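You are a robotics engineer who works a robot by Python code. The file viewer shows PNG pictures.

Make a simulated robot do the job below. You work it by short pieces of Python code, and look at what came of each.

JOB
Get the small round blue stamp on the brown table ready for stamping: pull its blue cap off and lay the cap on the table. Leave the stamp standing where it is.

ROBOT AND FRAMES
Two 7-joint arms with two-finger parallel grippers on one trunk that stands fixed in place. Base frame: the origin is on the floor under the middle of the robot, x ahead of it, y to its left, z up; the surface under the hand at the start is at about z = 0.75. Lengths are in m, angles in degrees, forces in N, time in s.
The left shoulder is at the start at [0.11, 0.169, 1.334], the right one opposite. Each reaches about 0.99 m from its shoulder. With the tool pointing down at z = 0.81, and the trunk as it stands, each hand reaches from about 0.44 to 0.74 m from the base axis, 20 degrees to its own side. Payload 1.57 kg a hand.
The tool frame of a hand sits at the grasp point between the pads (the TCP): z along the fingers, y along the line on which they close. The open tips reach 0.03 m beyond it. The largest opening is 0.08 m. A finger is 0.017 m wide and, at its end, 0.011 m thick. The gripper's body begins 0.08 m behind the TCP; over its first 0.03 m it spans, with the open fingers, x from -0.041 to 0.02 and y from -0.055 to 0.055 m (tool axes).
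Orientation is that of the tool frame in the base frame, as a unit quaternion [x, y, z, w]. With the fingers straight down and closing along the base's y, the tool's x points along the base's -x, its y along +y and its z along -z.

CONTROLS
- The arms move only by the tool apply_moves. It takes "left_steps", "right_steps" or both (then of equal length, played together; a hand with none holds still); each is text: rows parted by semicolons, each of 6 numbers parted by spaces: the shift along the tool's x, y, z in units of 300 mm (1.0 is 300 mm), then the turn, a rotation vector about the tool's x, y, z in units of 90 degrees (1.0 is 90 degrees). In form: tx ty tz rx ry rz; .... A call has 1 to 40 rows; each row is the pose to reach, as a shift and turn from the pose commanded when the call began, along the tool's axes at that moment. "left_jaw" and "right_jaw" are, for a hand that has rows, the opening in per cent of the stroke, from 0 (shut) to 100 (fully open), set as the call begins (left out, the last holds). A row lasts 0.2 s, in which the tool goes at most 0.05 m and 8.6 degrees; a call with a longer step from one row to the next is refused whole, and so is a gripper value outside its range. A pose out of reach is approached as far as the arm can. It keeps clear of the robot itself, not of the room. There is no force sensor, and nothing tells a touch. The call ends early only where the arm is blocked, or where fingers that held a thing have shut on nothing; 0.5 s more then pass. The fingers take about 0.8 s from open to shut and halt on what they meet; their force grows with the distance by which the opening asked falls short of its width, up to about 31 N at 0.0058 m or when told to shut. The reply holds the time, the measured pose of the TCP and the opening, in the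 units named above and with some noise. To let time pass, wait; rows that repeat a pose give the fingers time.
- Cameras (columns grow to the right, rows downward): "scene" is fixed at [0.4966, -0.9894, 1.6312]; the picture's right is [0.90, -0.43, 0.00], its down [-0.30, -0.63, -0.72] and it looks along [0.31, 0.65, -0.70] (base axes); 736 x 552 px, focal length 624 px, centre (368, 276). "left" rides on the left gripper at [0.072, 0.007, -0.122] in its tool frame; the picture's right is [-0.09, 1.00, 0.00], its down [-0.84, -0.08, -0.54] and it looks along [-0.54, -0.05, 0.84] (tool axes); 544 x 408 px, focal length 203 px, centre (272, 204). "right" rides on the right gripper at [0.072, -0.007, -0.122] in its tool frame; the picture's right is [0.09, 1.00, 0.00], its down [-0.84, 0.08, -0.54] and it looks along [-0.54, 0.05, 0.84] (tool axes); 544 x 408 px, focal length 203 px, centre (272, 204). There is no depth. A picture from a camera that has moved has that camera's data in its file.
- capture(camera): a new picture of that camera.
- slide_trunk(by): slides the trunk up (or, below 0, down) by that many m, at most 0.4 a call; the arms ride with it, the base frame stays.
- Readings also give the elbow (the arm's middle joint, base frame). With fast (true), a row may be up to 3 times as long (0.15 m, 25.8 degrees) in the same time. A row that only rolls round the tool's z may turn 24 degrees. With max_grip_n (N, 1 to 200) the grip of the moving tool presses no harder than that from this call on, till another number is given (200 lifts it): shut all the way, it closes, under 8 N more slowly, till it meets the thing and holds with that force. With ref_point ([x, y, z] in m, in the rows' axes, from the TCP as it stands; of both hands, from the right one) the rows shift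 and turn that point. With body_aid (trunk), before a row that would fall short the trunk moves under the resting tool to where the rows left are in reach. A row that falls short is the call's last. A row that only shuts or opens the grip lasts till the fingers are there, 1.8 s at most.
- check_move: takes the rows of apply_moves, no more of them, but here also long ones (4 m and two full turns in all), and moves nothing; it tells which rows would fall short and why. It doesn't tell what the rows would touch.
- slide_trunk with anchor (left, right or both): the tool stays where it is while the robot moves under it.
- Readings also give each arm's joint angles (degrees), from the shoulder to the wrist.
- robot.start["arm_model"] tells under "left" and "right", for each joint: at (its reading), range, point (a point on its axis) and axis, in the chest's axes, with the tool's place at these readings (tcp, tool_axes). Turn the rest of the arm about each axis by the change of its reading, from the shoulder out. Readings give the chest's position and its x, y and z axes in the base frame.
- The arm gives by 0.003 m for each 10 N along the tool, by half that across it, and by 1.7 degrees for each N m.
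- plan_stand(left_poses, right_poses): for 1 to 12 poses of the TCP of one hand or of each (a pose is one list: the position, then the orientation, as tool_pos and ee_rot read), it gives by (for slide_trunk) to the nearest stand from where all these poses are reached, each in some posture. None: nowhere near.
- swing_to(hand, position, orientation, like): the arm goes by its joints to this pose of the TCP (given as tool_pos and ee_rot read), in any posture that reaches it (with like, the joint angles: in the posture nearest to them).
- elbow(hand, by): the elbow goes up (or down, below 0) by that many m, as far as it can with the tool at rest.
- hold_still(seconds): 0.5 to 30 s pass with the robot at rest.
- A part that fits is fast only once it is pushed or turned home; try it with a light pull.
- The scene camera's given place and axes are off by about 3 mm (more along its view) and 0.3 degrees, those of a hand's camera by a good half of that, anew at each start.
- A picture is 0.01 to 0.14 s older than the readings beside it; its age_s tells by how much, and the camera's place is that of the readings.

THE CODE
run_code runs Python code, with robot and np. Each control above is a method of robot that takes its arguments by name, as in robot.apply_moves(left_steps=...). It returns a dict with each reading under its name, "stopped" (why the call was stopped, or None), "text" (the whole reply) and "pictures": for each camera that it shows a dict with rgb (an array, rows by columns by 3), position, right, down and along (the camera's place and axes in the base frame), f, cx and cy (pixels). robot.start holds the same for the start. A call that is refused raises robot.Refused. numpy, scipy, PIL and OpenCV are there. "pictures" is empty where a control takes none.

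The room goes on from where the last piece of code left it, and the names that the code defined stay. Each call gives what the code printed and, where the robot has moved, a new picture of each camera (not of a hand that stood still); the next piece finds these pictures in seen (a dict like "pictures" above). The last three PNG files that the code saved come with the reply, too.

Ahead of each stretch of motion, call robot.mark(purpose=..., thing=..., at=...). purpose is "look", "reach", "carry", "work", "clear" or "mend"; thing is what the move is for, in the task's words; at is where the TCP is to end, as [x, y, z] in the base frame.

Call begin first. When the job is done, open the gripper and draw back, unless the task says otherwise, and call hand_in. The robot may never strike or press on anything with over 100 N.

Request:
begin()

```text
The code runs in /workdir/runs/start0.
t: 0.0
left_tool_pos: [0.6489, 0.2942, 1.0782]
left_ee_rot: [0.001, 1.0, 0.001, -0.001]
left_gripper_width: 0.0802
left_joint angles: [57.3, 36.8, -27.3, 4.6, 19.0, -39.6, 5.1]
left_elbow: [0.4511, 0.3132, 1.2971]
right_tool_pos: [0.691, -0.1738, 1.0776]
right_ee_rot: [0.0, 1.0, 0.0, -0.001]
right_gripper_width: 0.08
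right_joint angles: [31.7, 37.3, -19.7, 2.1, 15.0, -38.2, 12.0]
right_elbow: [0.4963, -0.2143, 1.3035]
trunk travel left (down, up): [-0.647, 0.243]
chest position: [0.0034, -0.0002, 1.2477]
chest axes: [[1.0, -0.0002, -0.0034], [0.0002, 1.0, -0.0004], [0.0034, 0.0004, 1.0]]
at 0 s; pictures: scene, right, left
```

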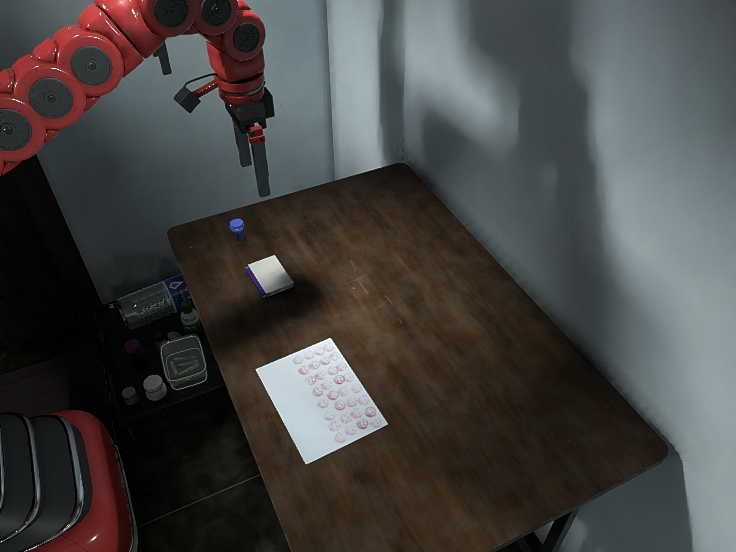

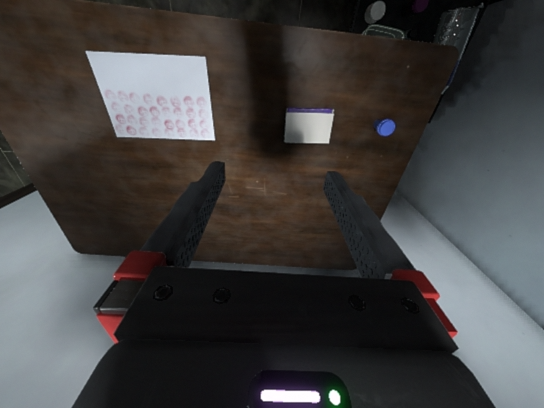

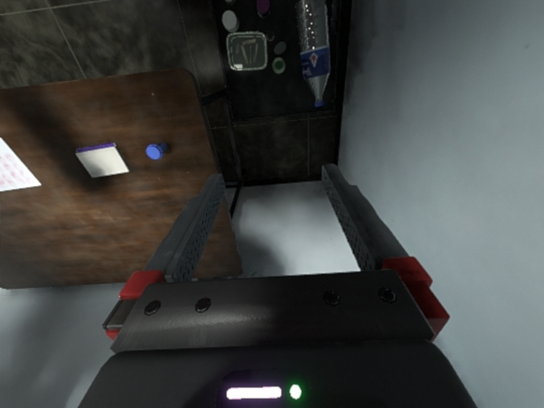

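```python
from PIL import Image
import cv2
S=robot.start
print(S.keys())
for k,p in S['pictures'].items():
    print(k,{a:(b if a!='rgb' else b.shape) for a,b in p.items()})
print(S['arm_model'])
def crop(p,c,r,s,name):
    im=Image.fromarray(p['rgb']).crop((c[0]-r,c[1]-r,c[0]+r,c[1]+r)).resize((2*r*s,2*r*s),Image.BICUBIC); im.save(name)
P=S['pictures']
crop(P['scene'],(237,229),25,16,'a.png')
crop(P['right'],(386,127),25,16,'b.png')
crop(P['left'],(156,151),25,16,'c.png')
```

```text
dict_keys(['stopped', 'text', 't', 'left_tool_pos', 'left_ee_rot', 'left_gripper_width', 'left_joint angles', 'left_elbow', 'right_tool_pos', 'right_ee_rot', 'right_gripper_width', 'right_joint angles', 'right_elbow', 'trunk travel left (down, up)', 'chest position', 'chest axes', 'pictures', 'arm_model'])
scene {'position': array([ 0.4966, -0.9894,  1.6312]), 'right': array([ 0.9005, -0.4349,  0.    ]), 'down': array([-0.303 , -0.6273, -0.7174]), 'along': array([ 0.312 ,  0.646 , -0.6967]), 'f': 624.4, 'cx': 368.0, 'cy': 276.0, 'age_s': 0.102, 'rgb': (552, 736, 3)}
right {'position': array([ 0.6195, -0.1809,  1.1994]), 'right': array([-0.0922,  0.9957, -0.0011]), 'down': array([0.8375, 0.0781, 0.5408]), 'along': array([ 0.5386,  0.049 , -0.8412]), 'f': 202.8, 'cx': 272.0, 'cy': 204.0, 'age_s': 0.022, 'rgb': (408, 544, 3)}
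left {'position': array([0.578 , 0.3018, 1.2011]), 'right': array([ 0.0938,  0.9956, -0.001 ]), 'down': array([ 0.8373, -0.0783,  0.5411]), 'along': array([ 0.5386, -0.0516, -0.8409]), 'f': 202.8, 'cx': 272.0, 'cy': 204.0, 'age_s': 0.015, 'rgb': (408, 544, 3)}
{'left': {'at': [57.28, 36.79, -27.34, 4.58, 18.97, -39.63, 5.1], 'range': [[-141.0, 141.0], [-24.0, 37.0], [-36.0, 36.0], [-17.0, 37.0], [-164.0, 164.0], [-39.0, 39.0], [-172.0, 172.0]], 'point': [[0.1054, 0.1689, 0.086], [0.1544, 0.2444, -0.0612], [0.2316, 0.3159, -0.023], [0.4493, 0.3112, 0.0493], [0.4993, 0.3067, 0.0774], [0.64, 0.2941, 0.0495], [0.6404, 0.2941, -0.0105]], 'axis': [[-0.0034, -0.0004, 1.0], [2.524, -1.6215, 0.0081], [-0.3829, -0.5866, 1.8733], [0.2956, -3.8236, -1.1369], [-0.8691, 0.078, -0.4884], [-0.2674, -2.9881, -0.0016], [-0.006, 0.0, 1.0]], 'slides': [False, False, False, False, False, False, False], 'tcp': [0.6413, 0.2941, -0.1655], 'tool_axes': [[-1.0, 0.0003, -0.006], [0.0003, 1.0, 0.0], [0.006, 0.0, -1.0]]}, 'right': {'at': [31.68, 37.27, -19.66, 2.08, 15.02, -38.23, 11.96], 'range': [[-141.0, 141.0], [-24.0, 37.0], [-36.0, 36.0], [-17.0, 37.0], [-164.0, 164.0], [-39.0, 39.0], [-172.0, 172.0]], 'point': [[0.1054, -0.1699, 0.0859], [0.1828, -0.2173, -0.06], [0.2812, -0.2553, -0.0182], [0.4938, -0.2157, 0.0603], [0.5449, -0.2049, 0.0846], [0.6832, -0.1755, 0.0494], [0.6835, -0.1755, -0.0106]], 'axis': [[0.0034, 0.0004, -1.0], [-1.5756, -2.5529, -0.0064], [0.639, -0.3898, -1.8546], [0.3733, -3.8696, 0.9418], [0.8867, 0.1883, 0.4223], [0.6225, -2.9347, 0.0018], [0.0052, 0.0005, -1.0]], 'slides': [False, False, False, False, False, False, False], 'tcp': [0.6843, -0.1754, -0.1656], 'tool_axes': [[-1.0, -0.0003, -0.0052], [-0.0003, 1.0, 0.0005], [0.0052, 0.0005, -1.0]]}}
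at 0 s; pictures: a.png, b.png, c.png
```

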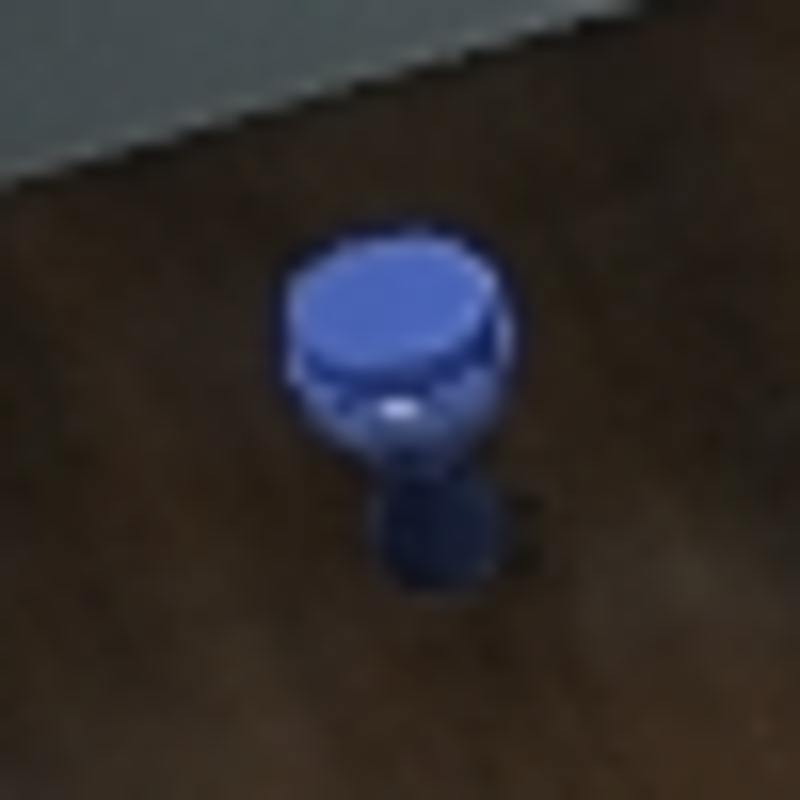

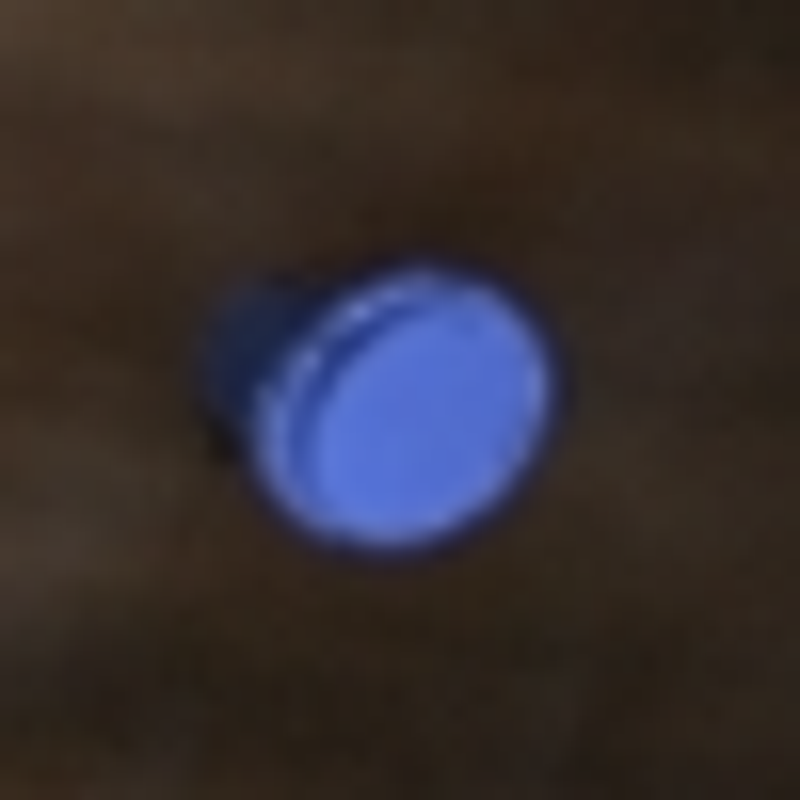

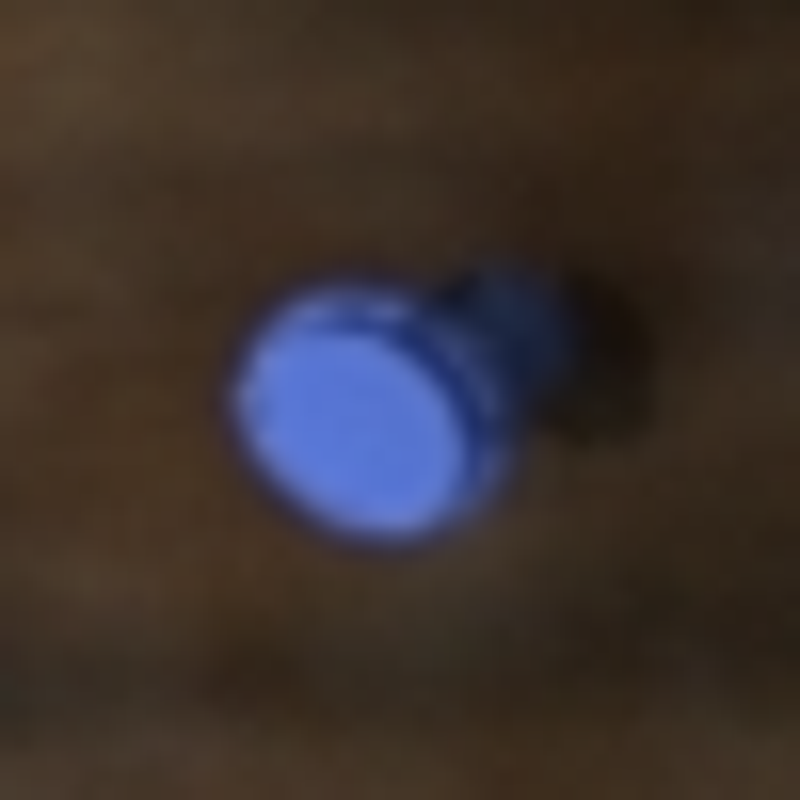

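```python
def ray(p,u,v):
    d=p['along']+p['right']*(u-p['cx'])/p['f']+p['down']*(v-p['cy'])/p['f']
    return np.array(p['position']),d/np.linalg.norm(d)
def proj(p,X):
    d=np.asarray(X)-p['position']; z=d@p['along']
    return np.stack([p['cx']+p['f']*(d@p['right'])/z,p['cy']+p['f']*(d@p['down'])/z],-1)
def tri(rs):
    A=np.zeros((3,3));b=np.zeros(3)
    for o,d in rs:
        M=np.eye(3)-np.outer(d,d);A+=M;b+=M@o
    X=np.linalg.solve(A,b)
    return X,[np.linalg.norm(np.cross(X-o,d)) for o,d in rs]
def onz(p,u,v,z):
    o,d=ray(p,u,v);return o+d*(z-o[2])/d[2]
def avg(cam,n=6):
    L=[robot.capture(camera=cam)['pictures'][cam] for i in range(n)]
    p=dict(L[-1]);p['rgb']=np.mean([l['rgb'].astype(float) for l in L],0).round().astype(np.uint8)
    for k in ['position','right','down','along']: p[k]=np.mean([l[k] for l in L],0)
    return p
A0={c:avg(c) for c in ['scene','left','right']}
def cropg(p,c,r,s,name,g=0.6):
    a=(255*(p['rgb']/255.)**g).astype(np.uint8)
    Image.fromarray(a).crop((c[0]-r,c[1]-r,c[0]+r,c[1]+r)).resize((2*r*s,2*r*s),Image.BICUBIC).save(name)
cropg(A0['scene'],(237,229),25,16,'a.png')
cropg(A0['right'],(386,127),25,16,'b.png')
cropg(A0['left'],(156,151),25,16,'c.png')
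X=tri([ray(A0['scene'],212+392/16,204+302/16),ray(A0['right'],361+428/16,102+420/16),ray(A0['left'],131+355/16,126+435/16)])
print(X)
# paper corners
for s,r in [((256,369),(206,57)),((331,338),(215,140)),((387,424),(117,137)),((306,463),(85,51))]:
    print(tri([ray(A0['scene'],*s),ray(A0['right'],*r)]))
```

```text
(array([0.68944839, 0.04694755, 0.79733825]), [np.float64(0.0015280934791475284), np.float64(0.0033298765586743284), np.float64(0.0018592753132664903)])
(array([ 0.60857328, -0.30103336,  0.75455526]), [np.float64(0.0029858099522763674), np.float64(0.0029858099522767152)])
(array([ 0.75474596, -0.2936658 ,  0.75377698]), [np.float64(0.0028683787511366936), np.float64(0.002868378751136462)])
(array([ 0.76512295, -0.50142776,  0.75706971]), [np.float64(0.0012801766570866573), np.float64(0.0012801766570866712)])
(array([ 0.6196869 , -0.50924243,  0.75852785]), [np.float64(0.0031246441959534746), np.float64(0.0031246441959534477)])
at 0 s; pictures: a.png, b.png, c.png
```

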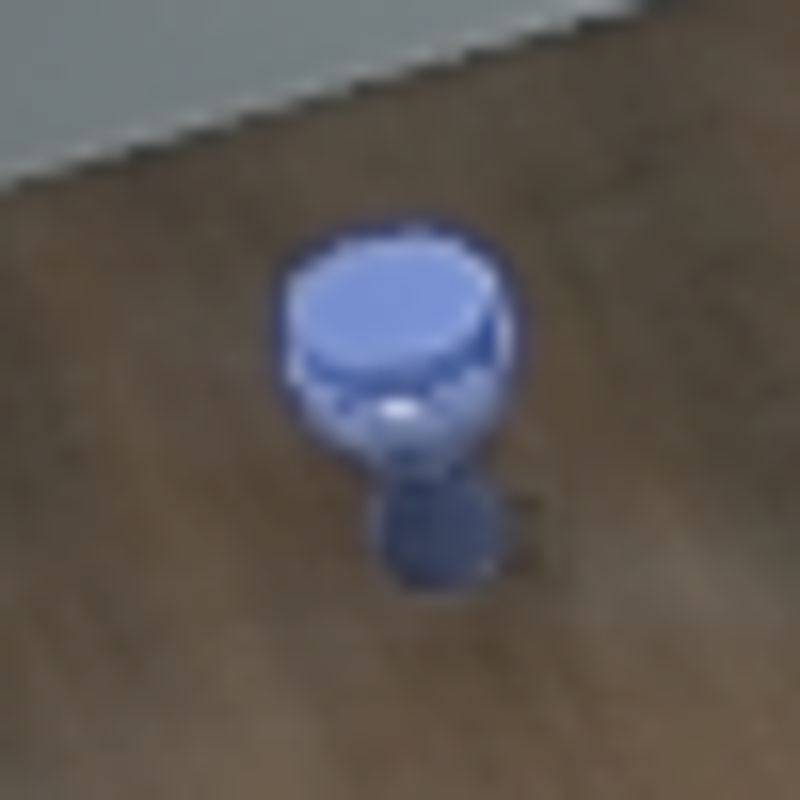

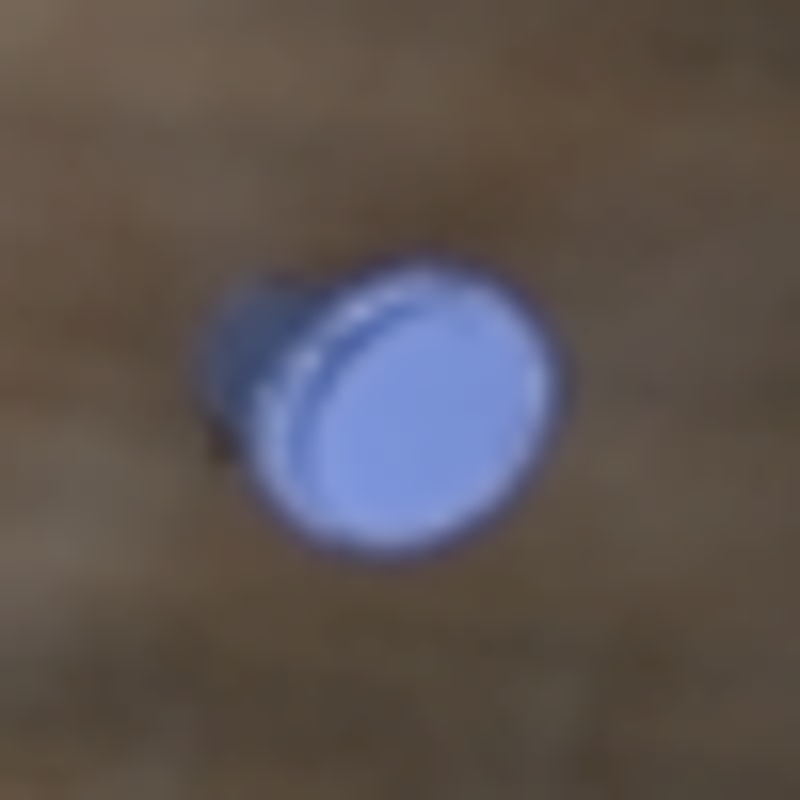

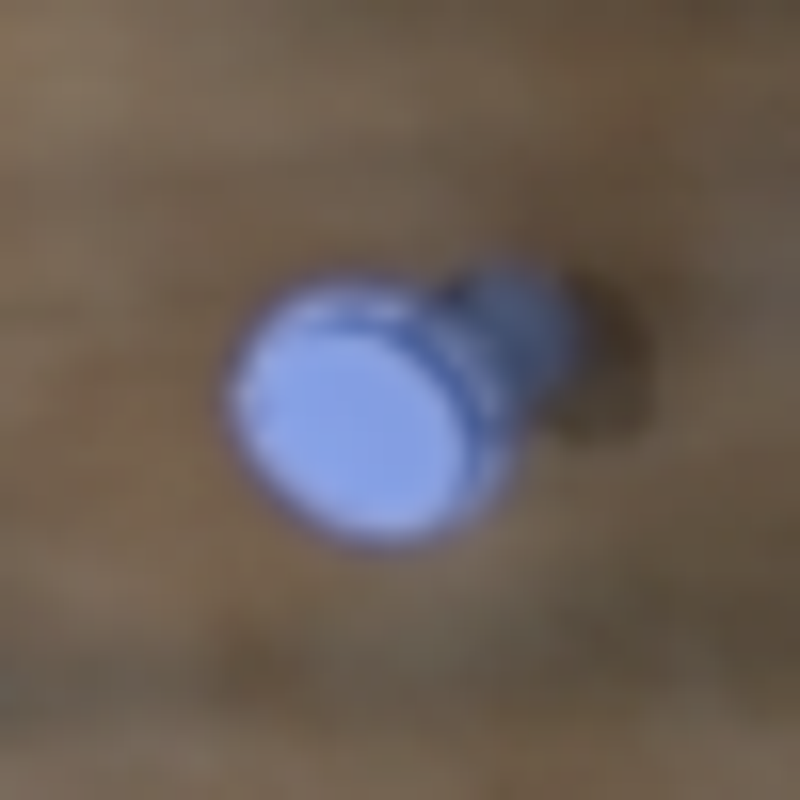

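```python
from scipy.spatial.transform import Rotation as R, Slerp
np.set_printoptions(precision=4,suppress=True)
print('table left edge',[onz(A0['left'],*q,0.75) for q in [(195,80),(207,130),(218,170),(240,270)]])
print('table near edge',[onz(A0['left'],*q,0.75) for q in [(180,68),(90,79),(5,89)]])
print('wall foot',[onz(A0['left'],*q,0.0) for q in [(351,10),(345,90),(338,160),(300,182)]])
print('pad',[onz(A0['right'],*q,0.765) for q in [(286,108),(334,109),(329,143),(284,143)]])
r=robot.capture(camera='scene');print(r.keys(), r['text'])
def Rl(az,t):
    az,t=np.radians([az,t]); h=np.array([np.cos(az),np.sin(az),0]); up=np.array([0,0,1.])
    z=h*np.cos(t)-up*np.sin(t); x=h*np.sin(t)+up*np.cos(t)
    return R.from_matrix(np.c_[x,np.cross(z,x),z])
C=np.array([0.689,0.047,0.764])
for az in [-45,-60,-75,-90,-105]:
    RL=Rl(az,25); RR=Rl(az,90); zL=RL.as_matrix()[:,2]
    lp=[list(C-0.02*zL)+list(RL.as_quat()),list(C-0.10*zL)+list(RL.as_quat())]
    rp=[[0.689,0.047,0.82]+list(RR.as_quat()),[0.689,0.047,0.9]+list(RR.as_quat()),[0.78,-0.03,0.78]+list(RR.as_quat())]
    print(az,robot.plan_stand(left_poses=lp)['text'],'|',robot.plan_stand(right_poses=rp[:2])['text'],'|',robot.plan_stand(left_poses=lp,right_poses=rp)['text'])
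Image.fromarray((255*(A0['scene']['rgb']/255.)**0.6).astype(np.uint8)).crop((120,0,420,320)).resize((1050,1120),Image.BICUBIC).save('a.png')
Image.fromarray((255*(A0['left']['rgb']/255.)**0.6).astype(np.uint8)).resize((1088,816),Image.BICUBIC).save('b.png')
Image.fromarray((255*(A0['right']['rgb']/255.)**0.6).astype(np.uint8)).resize((1088,816),Image.BICUBIC).save('c.png')
```

```text
table left edge [array([0.5745, 0.1548, 0.75  ]), array([0.6662, 0.1531, 0.75  ]), array([0.7588, 0.1548, 0.75  ]), array([1.1185, 0.1429, 0.75  ])]
table near edge [array([0.5535, 0.1328, 0.75  ]), array([ 0.5543, -0.0429,  0.75  ]), array([ 0.5545, -0.2168,  0.75  ])]
wall foot [array([0.3784, 0.6652, 0.    ]), array([ 0.6846,  0.6696, -0.    ]), array([1.0635, 0.6644, 0.    ]), array([1.193 , 0.4278, 0.    ])]
pad [array([ 0.6733, -0.1489,  0.765 ]), array([ 0.6664, -0.0552,  0.765 ]), array([ 0.7323, -0.0488,  0.765 ]), array([ 0.7412, -0.1444,  0.765 ])]
dict_keys(['stopped', 'text', 'taken', 'pictures']) taken
-45 by: -0.1 | by: -0.1 | by: None
-60 by: -0.1 | by: -0.1 | by: None
-75 by: -0.2 | by: -0.1 | by: None
-90 by: -0.3 | by: -0.1 | by: None
-105 by: None | by: -0.1 | by: None
at 0 s; pictures: scene, a.png, b.png, c.png
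```

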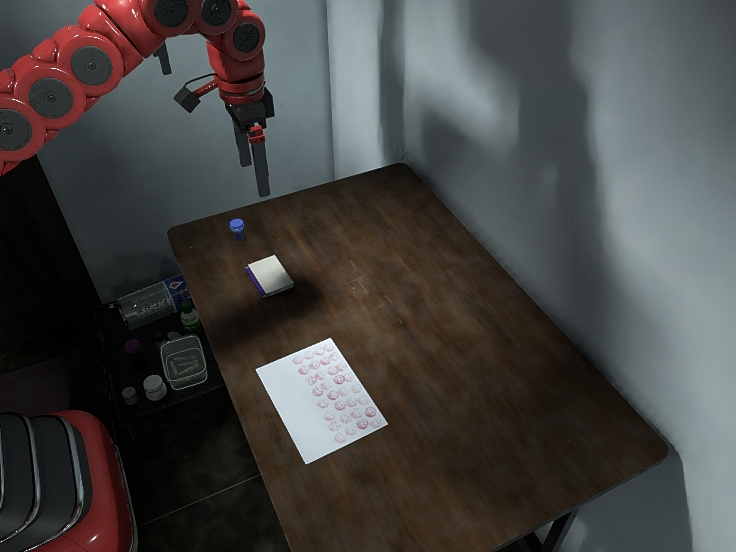

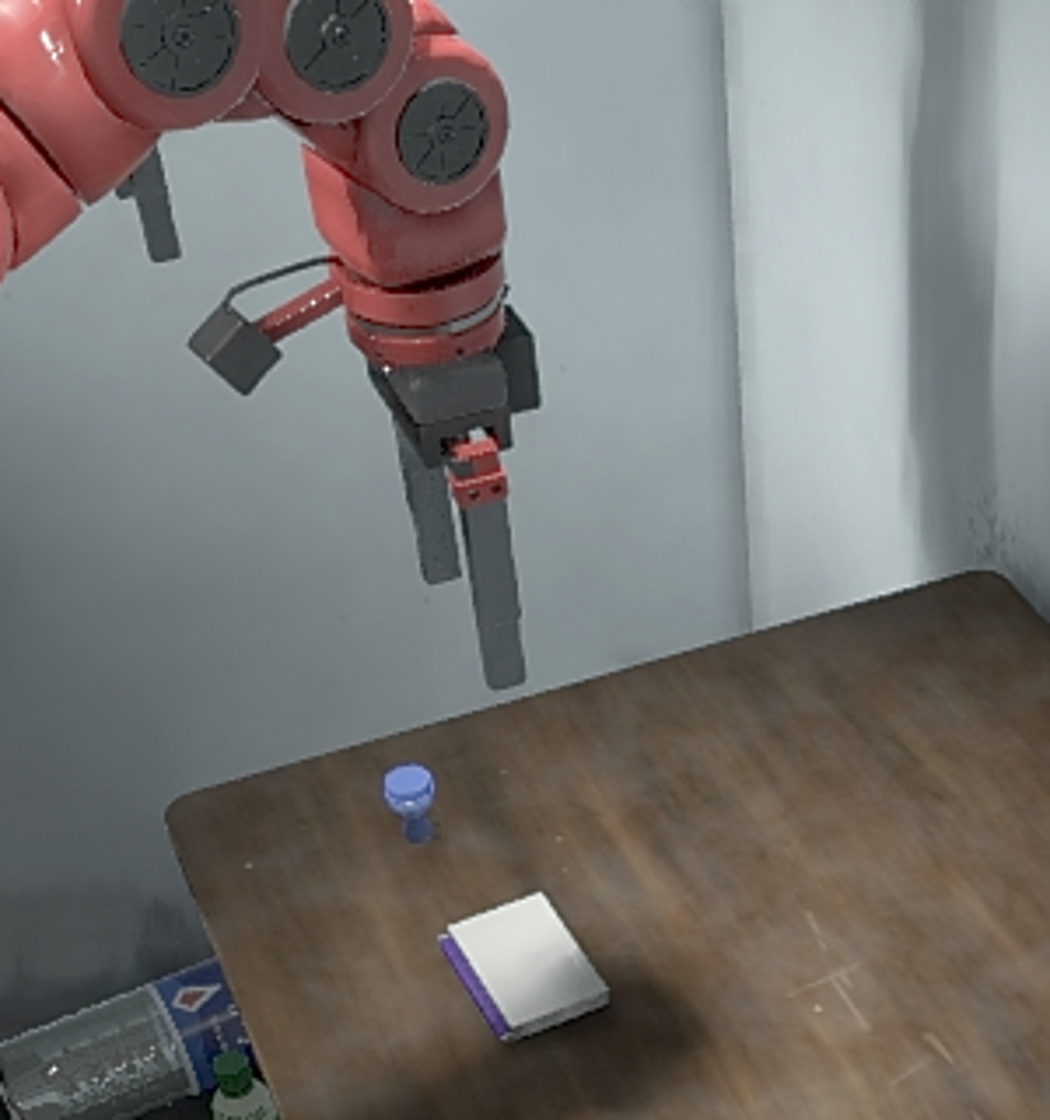

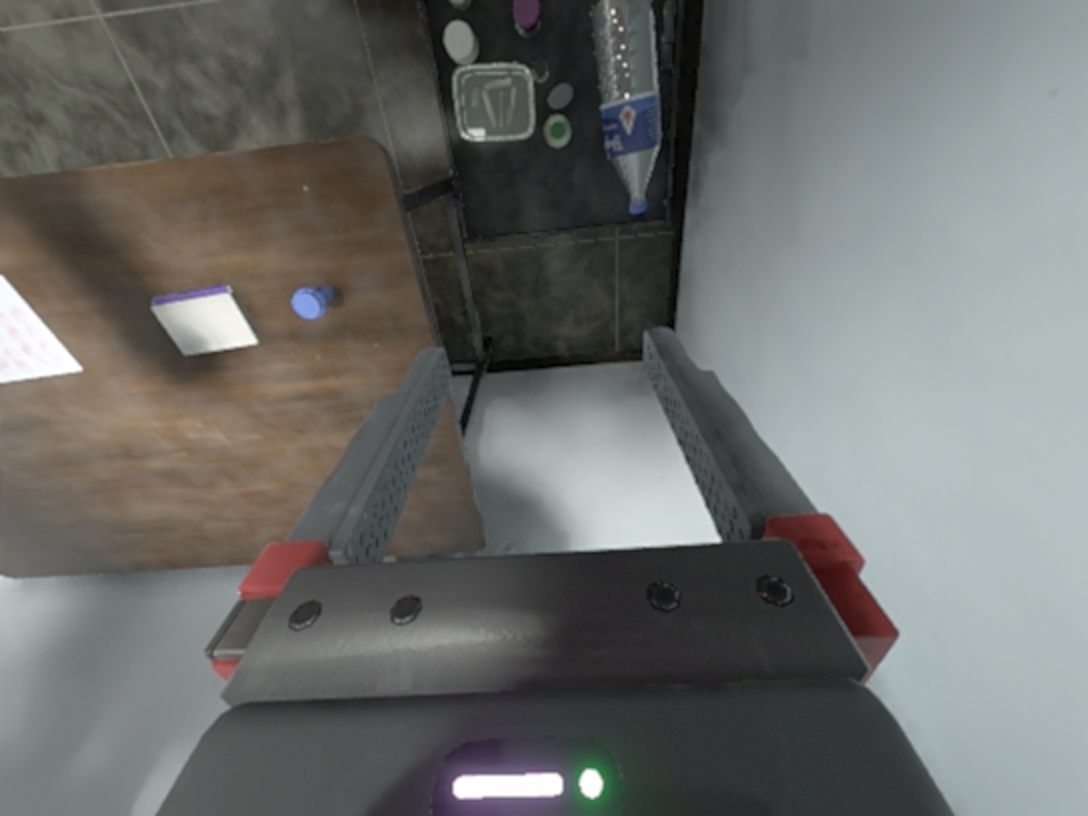

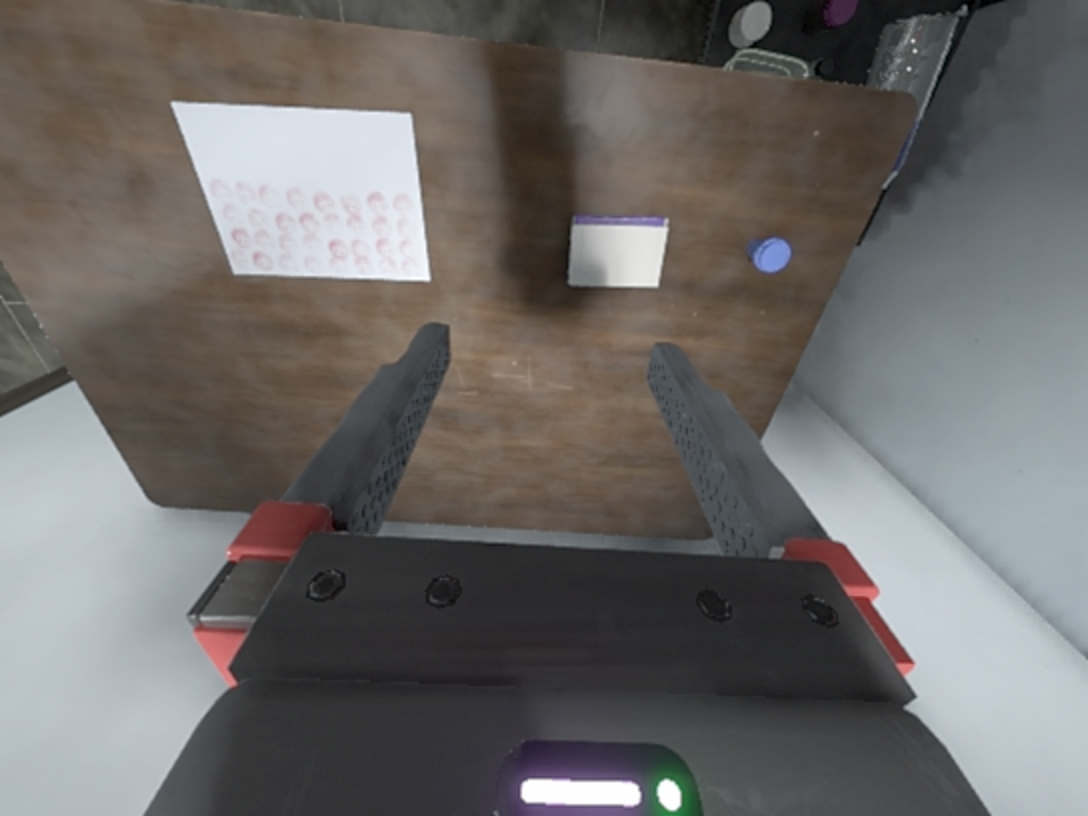

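```python
from scipy.optimize import least_squares
AM=S['arm_model']; cp=np.array(S['chest position']); CA=np.array(S['chest axes']).T
def fk(h,q,dz=0,pts=False):
    m=AM[h]; T=np.eye(4); out=[]
    for i in range(7):
        p=np.array(m['point'][i]); out.append(cp+[0,0,dz]+CA@(T[:3,:3]@p+T[:3,3]))
        Rm=R.from_rotvec(np.array(m['axis'][i])*np.radians(q[i]-m['at'][i])).as_matrix()
        A=np.eye(4);A[:3,:3]=Rm;A[:3,3]=p-Rm@p;T=T@A
    pos=cp+[0,0,dz]+CA@(T[:3,:3]@m['tcp']+T[:3,3]); rot=CA@T[:3,:3]@np.array(m['tool_axes']).T
    if pts: return np.array(out)
    return pos,R.from_matrix(rot)
def ik(h,pos,rot,dz,q0):
    rg=np.array(AM[h]['range']); mid=rg.mean(1); hw=(rg[:,1]-rg[:,0])/2
    def f(q):
        p,r=fk(h,q,dz); return np.r_[(p-pos)*1000,(r*rot.inv()).as_rotvec()*200,0.5*((q-mid)/hw)**3]
    s=least_squares(f,np.clip(q0,rg[:,0]+.1,rg[:,1]-.1),bounds=(rg[:,0],rg[:,1]),max_nfev=60)
    return s.x,np.linalg.norm(s.fun[:6])
np.set_printoptions(precision=3,suppress=True,linewidth=200)
for az in [-50,-60,-70]:
  RL=Rl(az,22); RR=Rl(az,90); zL=RL.as_matrix()[:,2]
  lp=[list(C-0.02*zL)+list(RL.as_quat()),list(C-0.10*zL)+list(RL.as_quat())]
  rp=[[0.689,0.047,0.82]+list(RR.as_quat()),[0.689,0.047,0.9]+list(RR.as_quat()),[0.615,-0.02,0.78]+list(RR.as_quat())]
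  print(az,robot.plan_stand(left_poses=lp,right_poses=rp)['text'])
  for dz in [-0.12,-0.18]:
    q,e=ik('left',C-0.02*zL,RL,dz,np.array([57,20,-20,4,60,-30,60.]))
    print('  L',dz,q,round(e,2),fk('left',q,dz,True)[3])
    for p in [rp[0],rp[2]]:
        q,e=ik('right',np.array(p[:3]),RR,dz,np.array([50,30,-20,2,15,-35,-90.]))
        print('  R',dz,q,round(e,2),fk('right',q,dz,True)[3])
```

```text
-50 by: -0.1
  L -0.12 [ 65.097  16.368 -28.301  -5.1    61.713 -11.676  56.397] 0.02 [0.426 0.336 0.933]
  R -0.12 [ -13.789   30.399   -3.673    2.87     0.161  -34.236 -108.848] 0.0 [ 0.515 -0.02   1.087]
  R -0.12 [  14.212   34.077  -22.62    -6.996    9.168  -23.654 -102.664] 0.0 [ 0.498 -0.08   1.137]
  L -0.18 [ 68.743  19.962 -33.169  -6.694  69.569 -10.924  59.517] 0.03 [0.429 0.341 0.929]
  R -0.18 [ -14.127   32.625   -3.336    2.772    0.967  -36.316 -108.968] 0.0 [ 0.51  -0.022  1.066]
  R -0.18 [  23.678   37.     -28.501   -4.513   17.6    -28.028 -100.395] 0.01 [ 0.475 -0.099  1.104]
-60 by: -0.1
  L -0.12 [ 56.874  19.372 -23.663  -4.13   61.041 -16.886  61.029] 0.0 [0.451 0.337 0.95 ]
  R -0.12 [-14.264  30.406  -3.321   2.855   0.148 -34.223 -99.081] 0.0 [ 0.515 -0.02   1.087]
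  R -0.12 [ 13.789  34.102 -22.317  -7.111   9.144 -23.549 -92.894] 0.0 [ 0.499 -0.08   1.138]
  L -0.18 [ 62.428  22.286 -29.157  -4.827  63.065 -16.394  68.765] 0.03 [0.448 0.342 0.941]
  R -0.18 [-14.544  32.627  -3.034   2.763   0.88  -36.309 -99.178] 0.0 [ 0.51  -0.021  1.066]
  R -0.18 [ 23.676  37.    -28.5    -4.513  17.599 -28.027 -90.397] 0.01 [ 0.475 -0.099  1.104]
-70 by: -0.1
  L -0.12 [ 47.028  20.944 -17.48   -2.299  59.375 -22.417  64.591] 0.0 [0.473 0.329 0.955]
  R -0.12 [-14.593  30.408  -3.076   2.849   0.138 -34.217 -89.243] 0.0 [ 0.514 -0.019  1.087]
  R -0.12 [ 13.483  34.12  -22.097  -7.193   9.122 -23.475 -83.06 ] 0.0 [ 0.499 -0.079  1.139]
  L -0.18 [ 52.925  23.948 -22.644  -3.899  62.796 -21.605  68.511] 0.0 [0.473 0.337 0.948]
  R -0.18 [-14.83   32.627  -2.827   2.761   0.821 -36.307 -89.321] 0.0 [ 0.51  -0.021  1.066]
  R -0.18 [ 23.675  37.    -28.499  -4.513  17.599 -28.027 -80.398] 0.01 [ 0.475 -0.099  1.104]
at 0 s; pictures: scene
```

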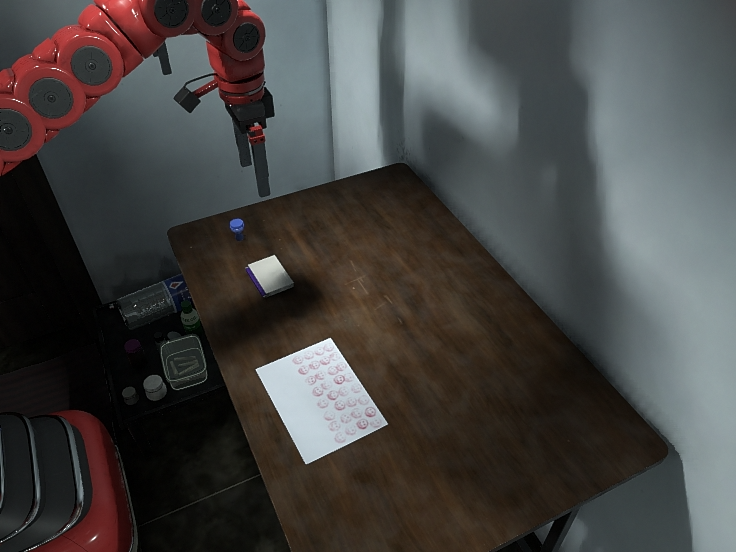

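```python
np.set_printoptions(precision=4,suppress=True,linewidth=200)
AZ=-70; RL=Rl(AZ,20); RR=Rl(AZ,90); zL=RL.as_matrix()[:,2]
preL=C-0.07*zL; preR=np.array([0.689,0.047,0.865])
def pose(r,h): return np.array(r[h+'_tool_pos']),R.from_quat(r[h+'_ee_rot'])
def rows(p0,R0,path):
    return '; '.join(' '.join('%.5f'%v for v in np.r_[R0.inv().apply(p-p0)/0.3,np.degrees((R0.inv()*r).as_rotvec())/90]) for p,r in path)
def ease(n): 
    s=np.arange(1,n+1)/n; return s*s*(3-2*s)
def line(p0,R0,p1,R1,n):
    sl=Slerp([0,1],R.concatenate([R0,R1])); return [(p0+(p1-p0)*s,sl(s)) for s in ease(n)]
robot.mark(purpose='reach',thing='blue stamp',at=[float(v) for v in preL])
r=robot.slide_trunk(by=-0.13); print(r['text'])
cmd={h:pose(r,h) for h in ['left','right']}
ls=rows(*cmd['left'],line(*cmd['left'],preL,RL,23)); rs=rows(*cmd['right'],line(*cmd['right'],preR,RR,23))
print(np.degrees((cmd['left'][1].inv()*RL).magnitude()))
print(robot.check_move(left_steps=ls,right_steps=rs)['text'])
```

```text
t: 2.3
left_tool_pos: [0.6489, 0.2951, 0.9479]
left_ee_rot: [0.001, 1.0, 0.0, -0.001]
left_gripper_width: 0.0802
left_joint angles: [56.9, 36.9, -27.1, 4.5, 19.3, -39.6, 4.9]
left_elbow: [0.4533, 0.3127, 1.1655]
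right_tool_pos: [0.6919, -0.1752, 0.949]
right_ee_rot: [0.0, 1.0, 0.0, -0.001]
right_gripper_width: 0.08
right_joint angles: [31.3, 37.5, -19.4, 1.9, 15.2, -38.2, 11.7]
right_elbow: [0.4988, -0.2156, 1.1823]
trunk travel left (down, up): [-0.517, 0.373]
chest position: [0.0037, 0.0004, 1.1172]
chest axes: [[1.0, 0.0, -0.0033], [0.0, 1.0, -0.0003], [0.0033, 0.0003, 1.0]]
123.99581342553103
every row is in reach
at 2 s; pictures: scene, right, left
```

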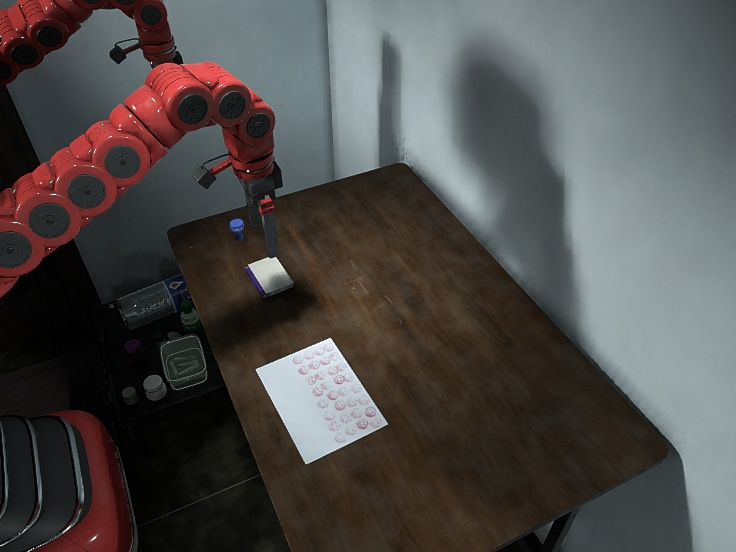

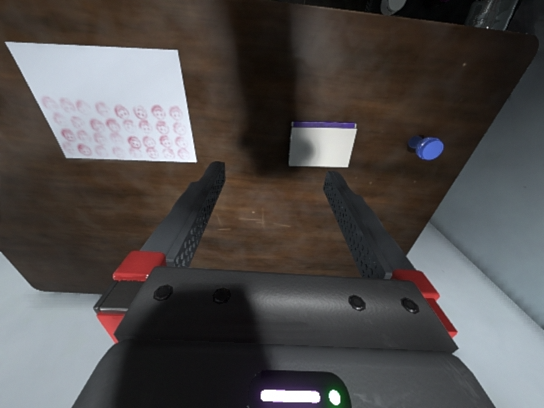

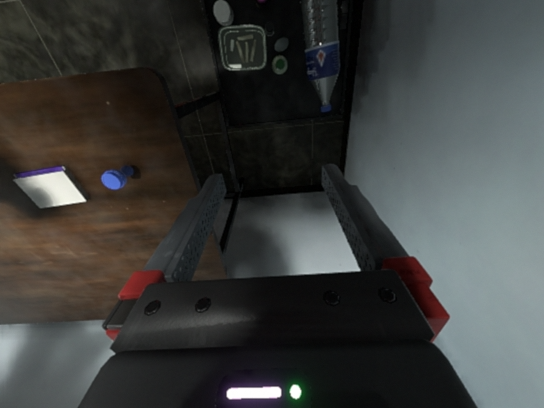

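```python
A1={c:avg(c) for c in ['left','right']}
cropg(A1['right'],(426,147),25,16,'b.png')
cropg(A1['left'],(117,177),25,16,'c.png')
# table height by photometric homography between hand views
def gray(p): return cv2.GaussianBlur(p['rgb'].astype(np.float32).mean(2),(0,0),0.7)
def hp(p):
    g=np.log(gray(p)+5); return g-cv2.GaussianBlur(g,(0,0),4)
def samp(img,uv): return cv2.remap(img,(uv[...,0]-0.5).astype(np.float32),(uv[...,1]-0.5).astype(np.float32),cv2.INTER_LINEAR)
def spot(p,u,v,r=3):
    g=p['rgb'].astype(float).mean(2)[v-r:v+r+1,u-r:u+r+1]; w=np.clip(g-np.median(g)-0.3*(g.max()-np.median(g)),0,None)
    yy,xx=np.mgrid[v-r:v+r+1,u-r:u+r+1]; return (w*xx).sum()/w.sum()+.5,(w*yy).sum()/w.sum()+.5
obs=[(A0['left'],152,94),(A0['right'],408,66),(A1['left'],107,102),(A1['right'],464,64),(A0['scene'],191,247)]
print([spot(*o) for o in obs])
print(tri([ray(o[0],*spot(*o)) for o in obs[:4]]),tri([ray(o[0],*spot(*o)) for o in obs]))
```

```text
[(np.float64(152.8447955390335), np.float64(94.23513011152417)), (np.float64(408.09369602763394), np.float64(66.72063903281521)), (np.float64(107.96559297218154), np.float64(103.00073206442168)), (np.float64(464.36471251409245), np.float64(64.58173618940248)), (np.float64(191.11631419939576), np.float64(247.48640483383687))]
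(array([0.5884, 0.066 , 0.7515]), [np.float64(0.0016539466265778784), np.float64(0.0023859096120548), np.float64(0.0015849339818356507), np.float64(0.0009345242028167485)]) (array([0.5887, 0.0661, 0.752 ]), [np.float64(0.0012746182842483158), np.float64(0.0028109220130340495), np.float64(0.0012858604450386626), np.float64(0.0012283974052527717), np.float64(0.0016144595126028447)])
at 2 s; pictures: b.png, c.png
```

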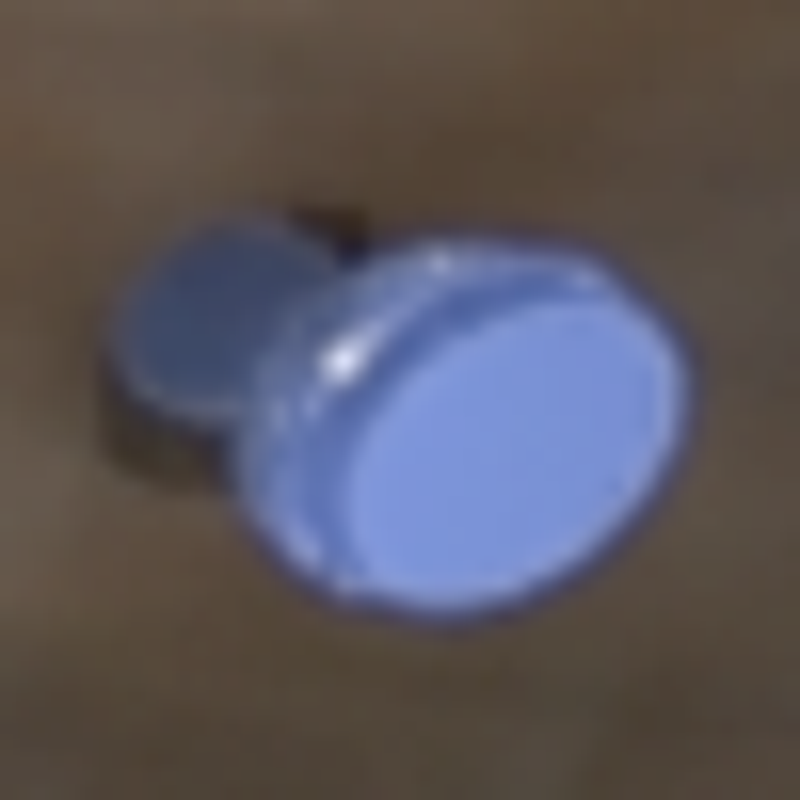

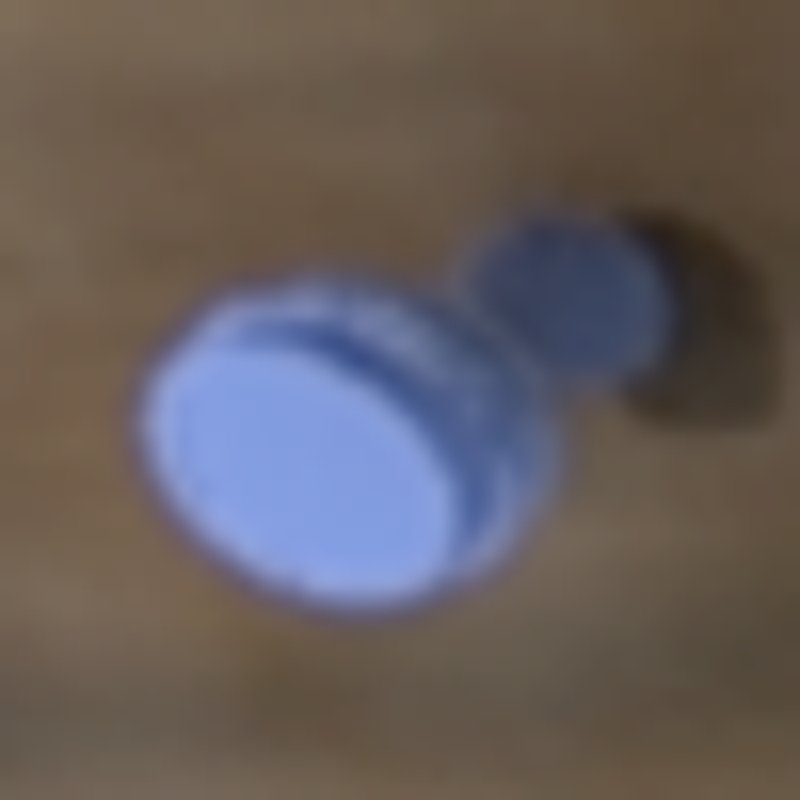

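```python
robot.mark(purpose='reach',thing='blue stamp (left hand) and its cap (right hand)',at=[float(v) for v in preL])
r=robot.apply_moves(left_steps=ls,right_steps=rs,left_jaw=55,right_jaw=60); print(r['text'])
cmd={'left':(preL,RL),'right':(preR,RR)}
print(preL,RL.as_quat(),preR,RR.as_quat())
A2={c:avg(c) for c in ['left','right','scene']}; r2=r
for c,n in [('left','a.png'),('right','b.png')]:
    u=proj(A2[c],[0.689,0.047,0.78]).round().astype(int); print(c,u)
    cropg(A2[c],u,40,12,n)
```

```text
t: 8.3
left_tool_pos: [0.6647, 0.108, 0.7884]
left_ee_rot: [0.671, -0.47, 0.471, 0.328]
left_gripper_width: 0.0439
left_joint angles: [67.9, 31.2, -32.7, -9.7, 86.4, -22.0, 56.5]
left_elbow: [0.4298, 0.3437, 0.9986]
right_tool_pos: [0.689, 0.048, 0.8631]
right_ee_rot: [0.818, -0.575, 0.0, 0.001]
right_gripper_width: 0.048
right_joint angles: [-11.2, 34.0, -6.3, 0.5, 2.7, -34.5, -85.7]
right_elbow: [0.5075, -0.0318, 1.1233]
left joints allow a turn about the tool's z of: [270.0, -130.0]
right joints allow a turn about the tool's z of: [260.0, -80.0]
trunk travel left (down, up): [-0.517, 0.373]
chest position: [0.0039, -0.0, 1.1175]
chest axes: [[1.0, 0.0, -0.0034], [0.0, 1.0, -0.0011], [0.0034, 0.0011, 1.0]]
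[0.6665 0.1088 0.7879] [ 0.671  -0.4698  0.4698  0.329 ] [0.689 0.047 0.865] [ 0.8192 -0.5736  0.      0.    ]
left [269 149]
right [273 155]
at 8 s; pictures: scene, right, left, a.png, b.png
```

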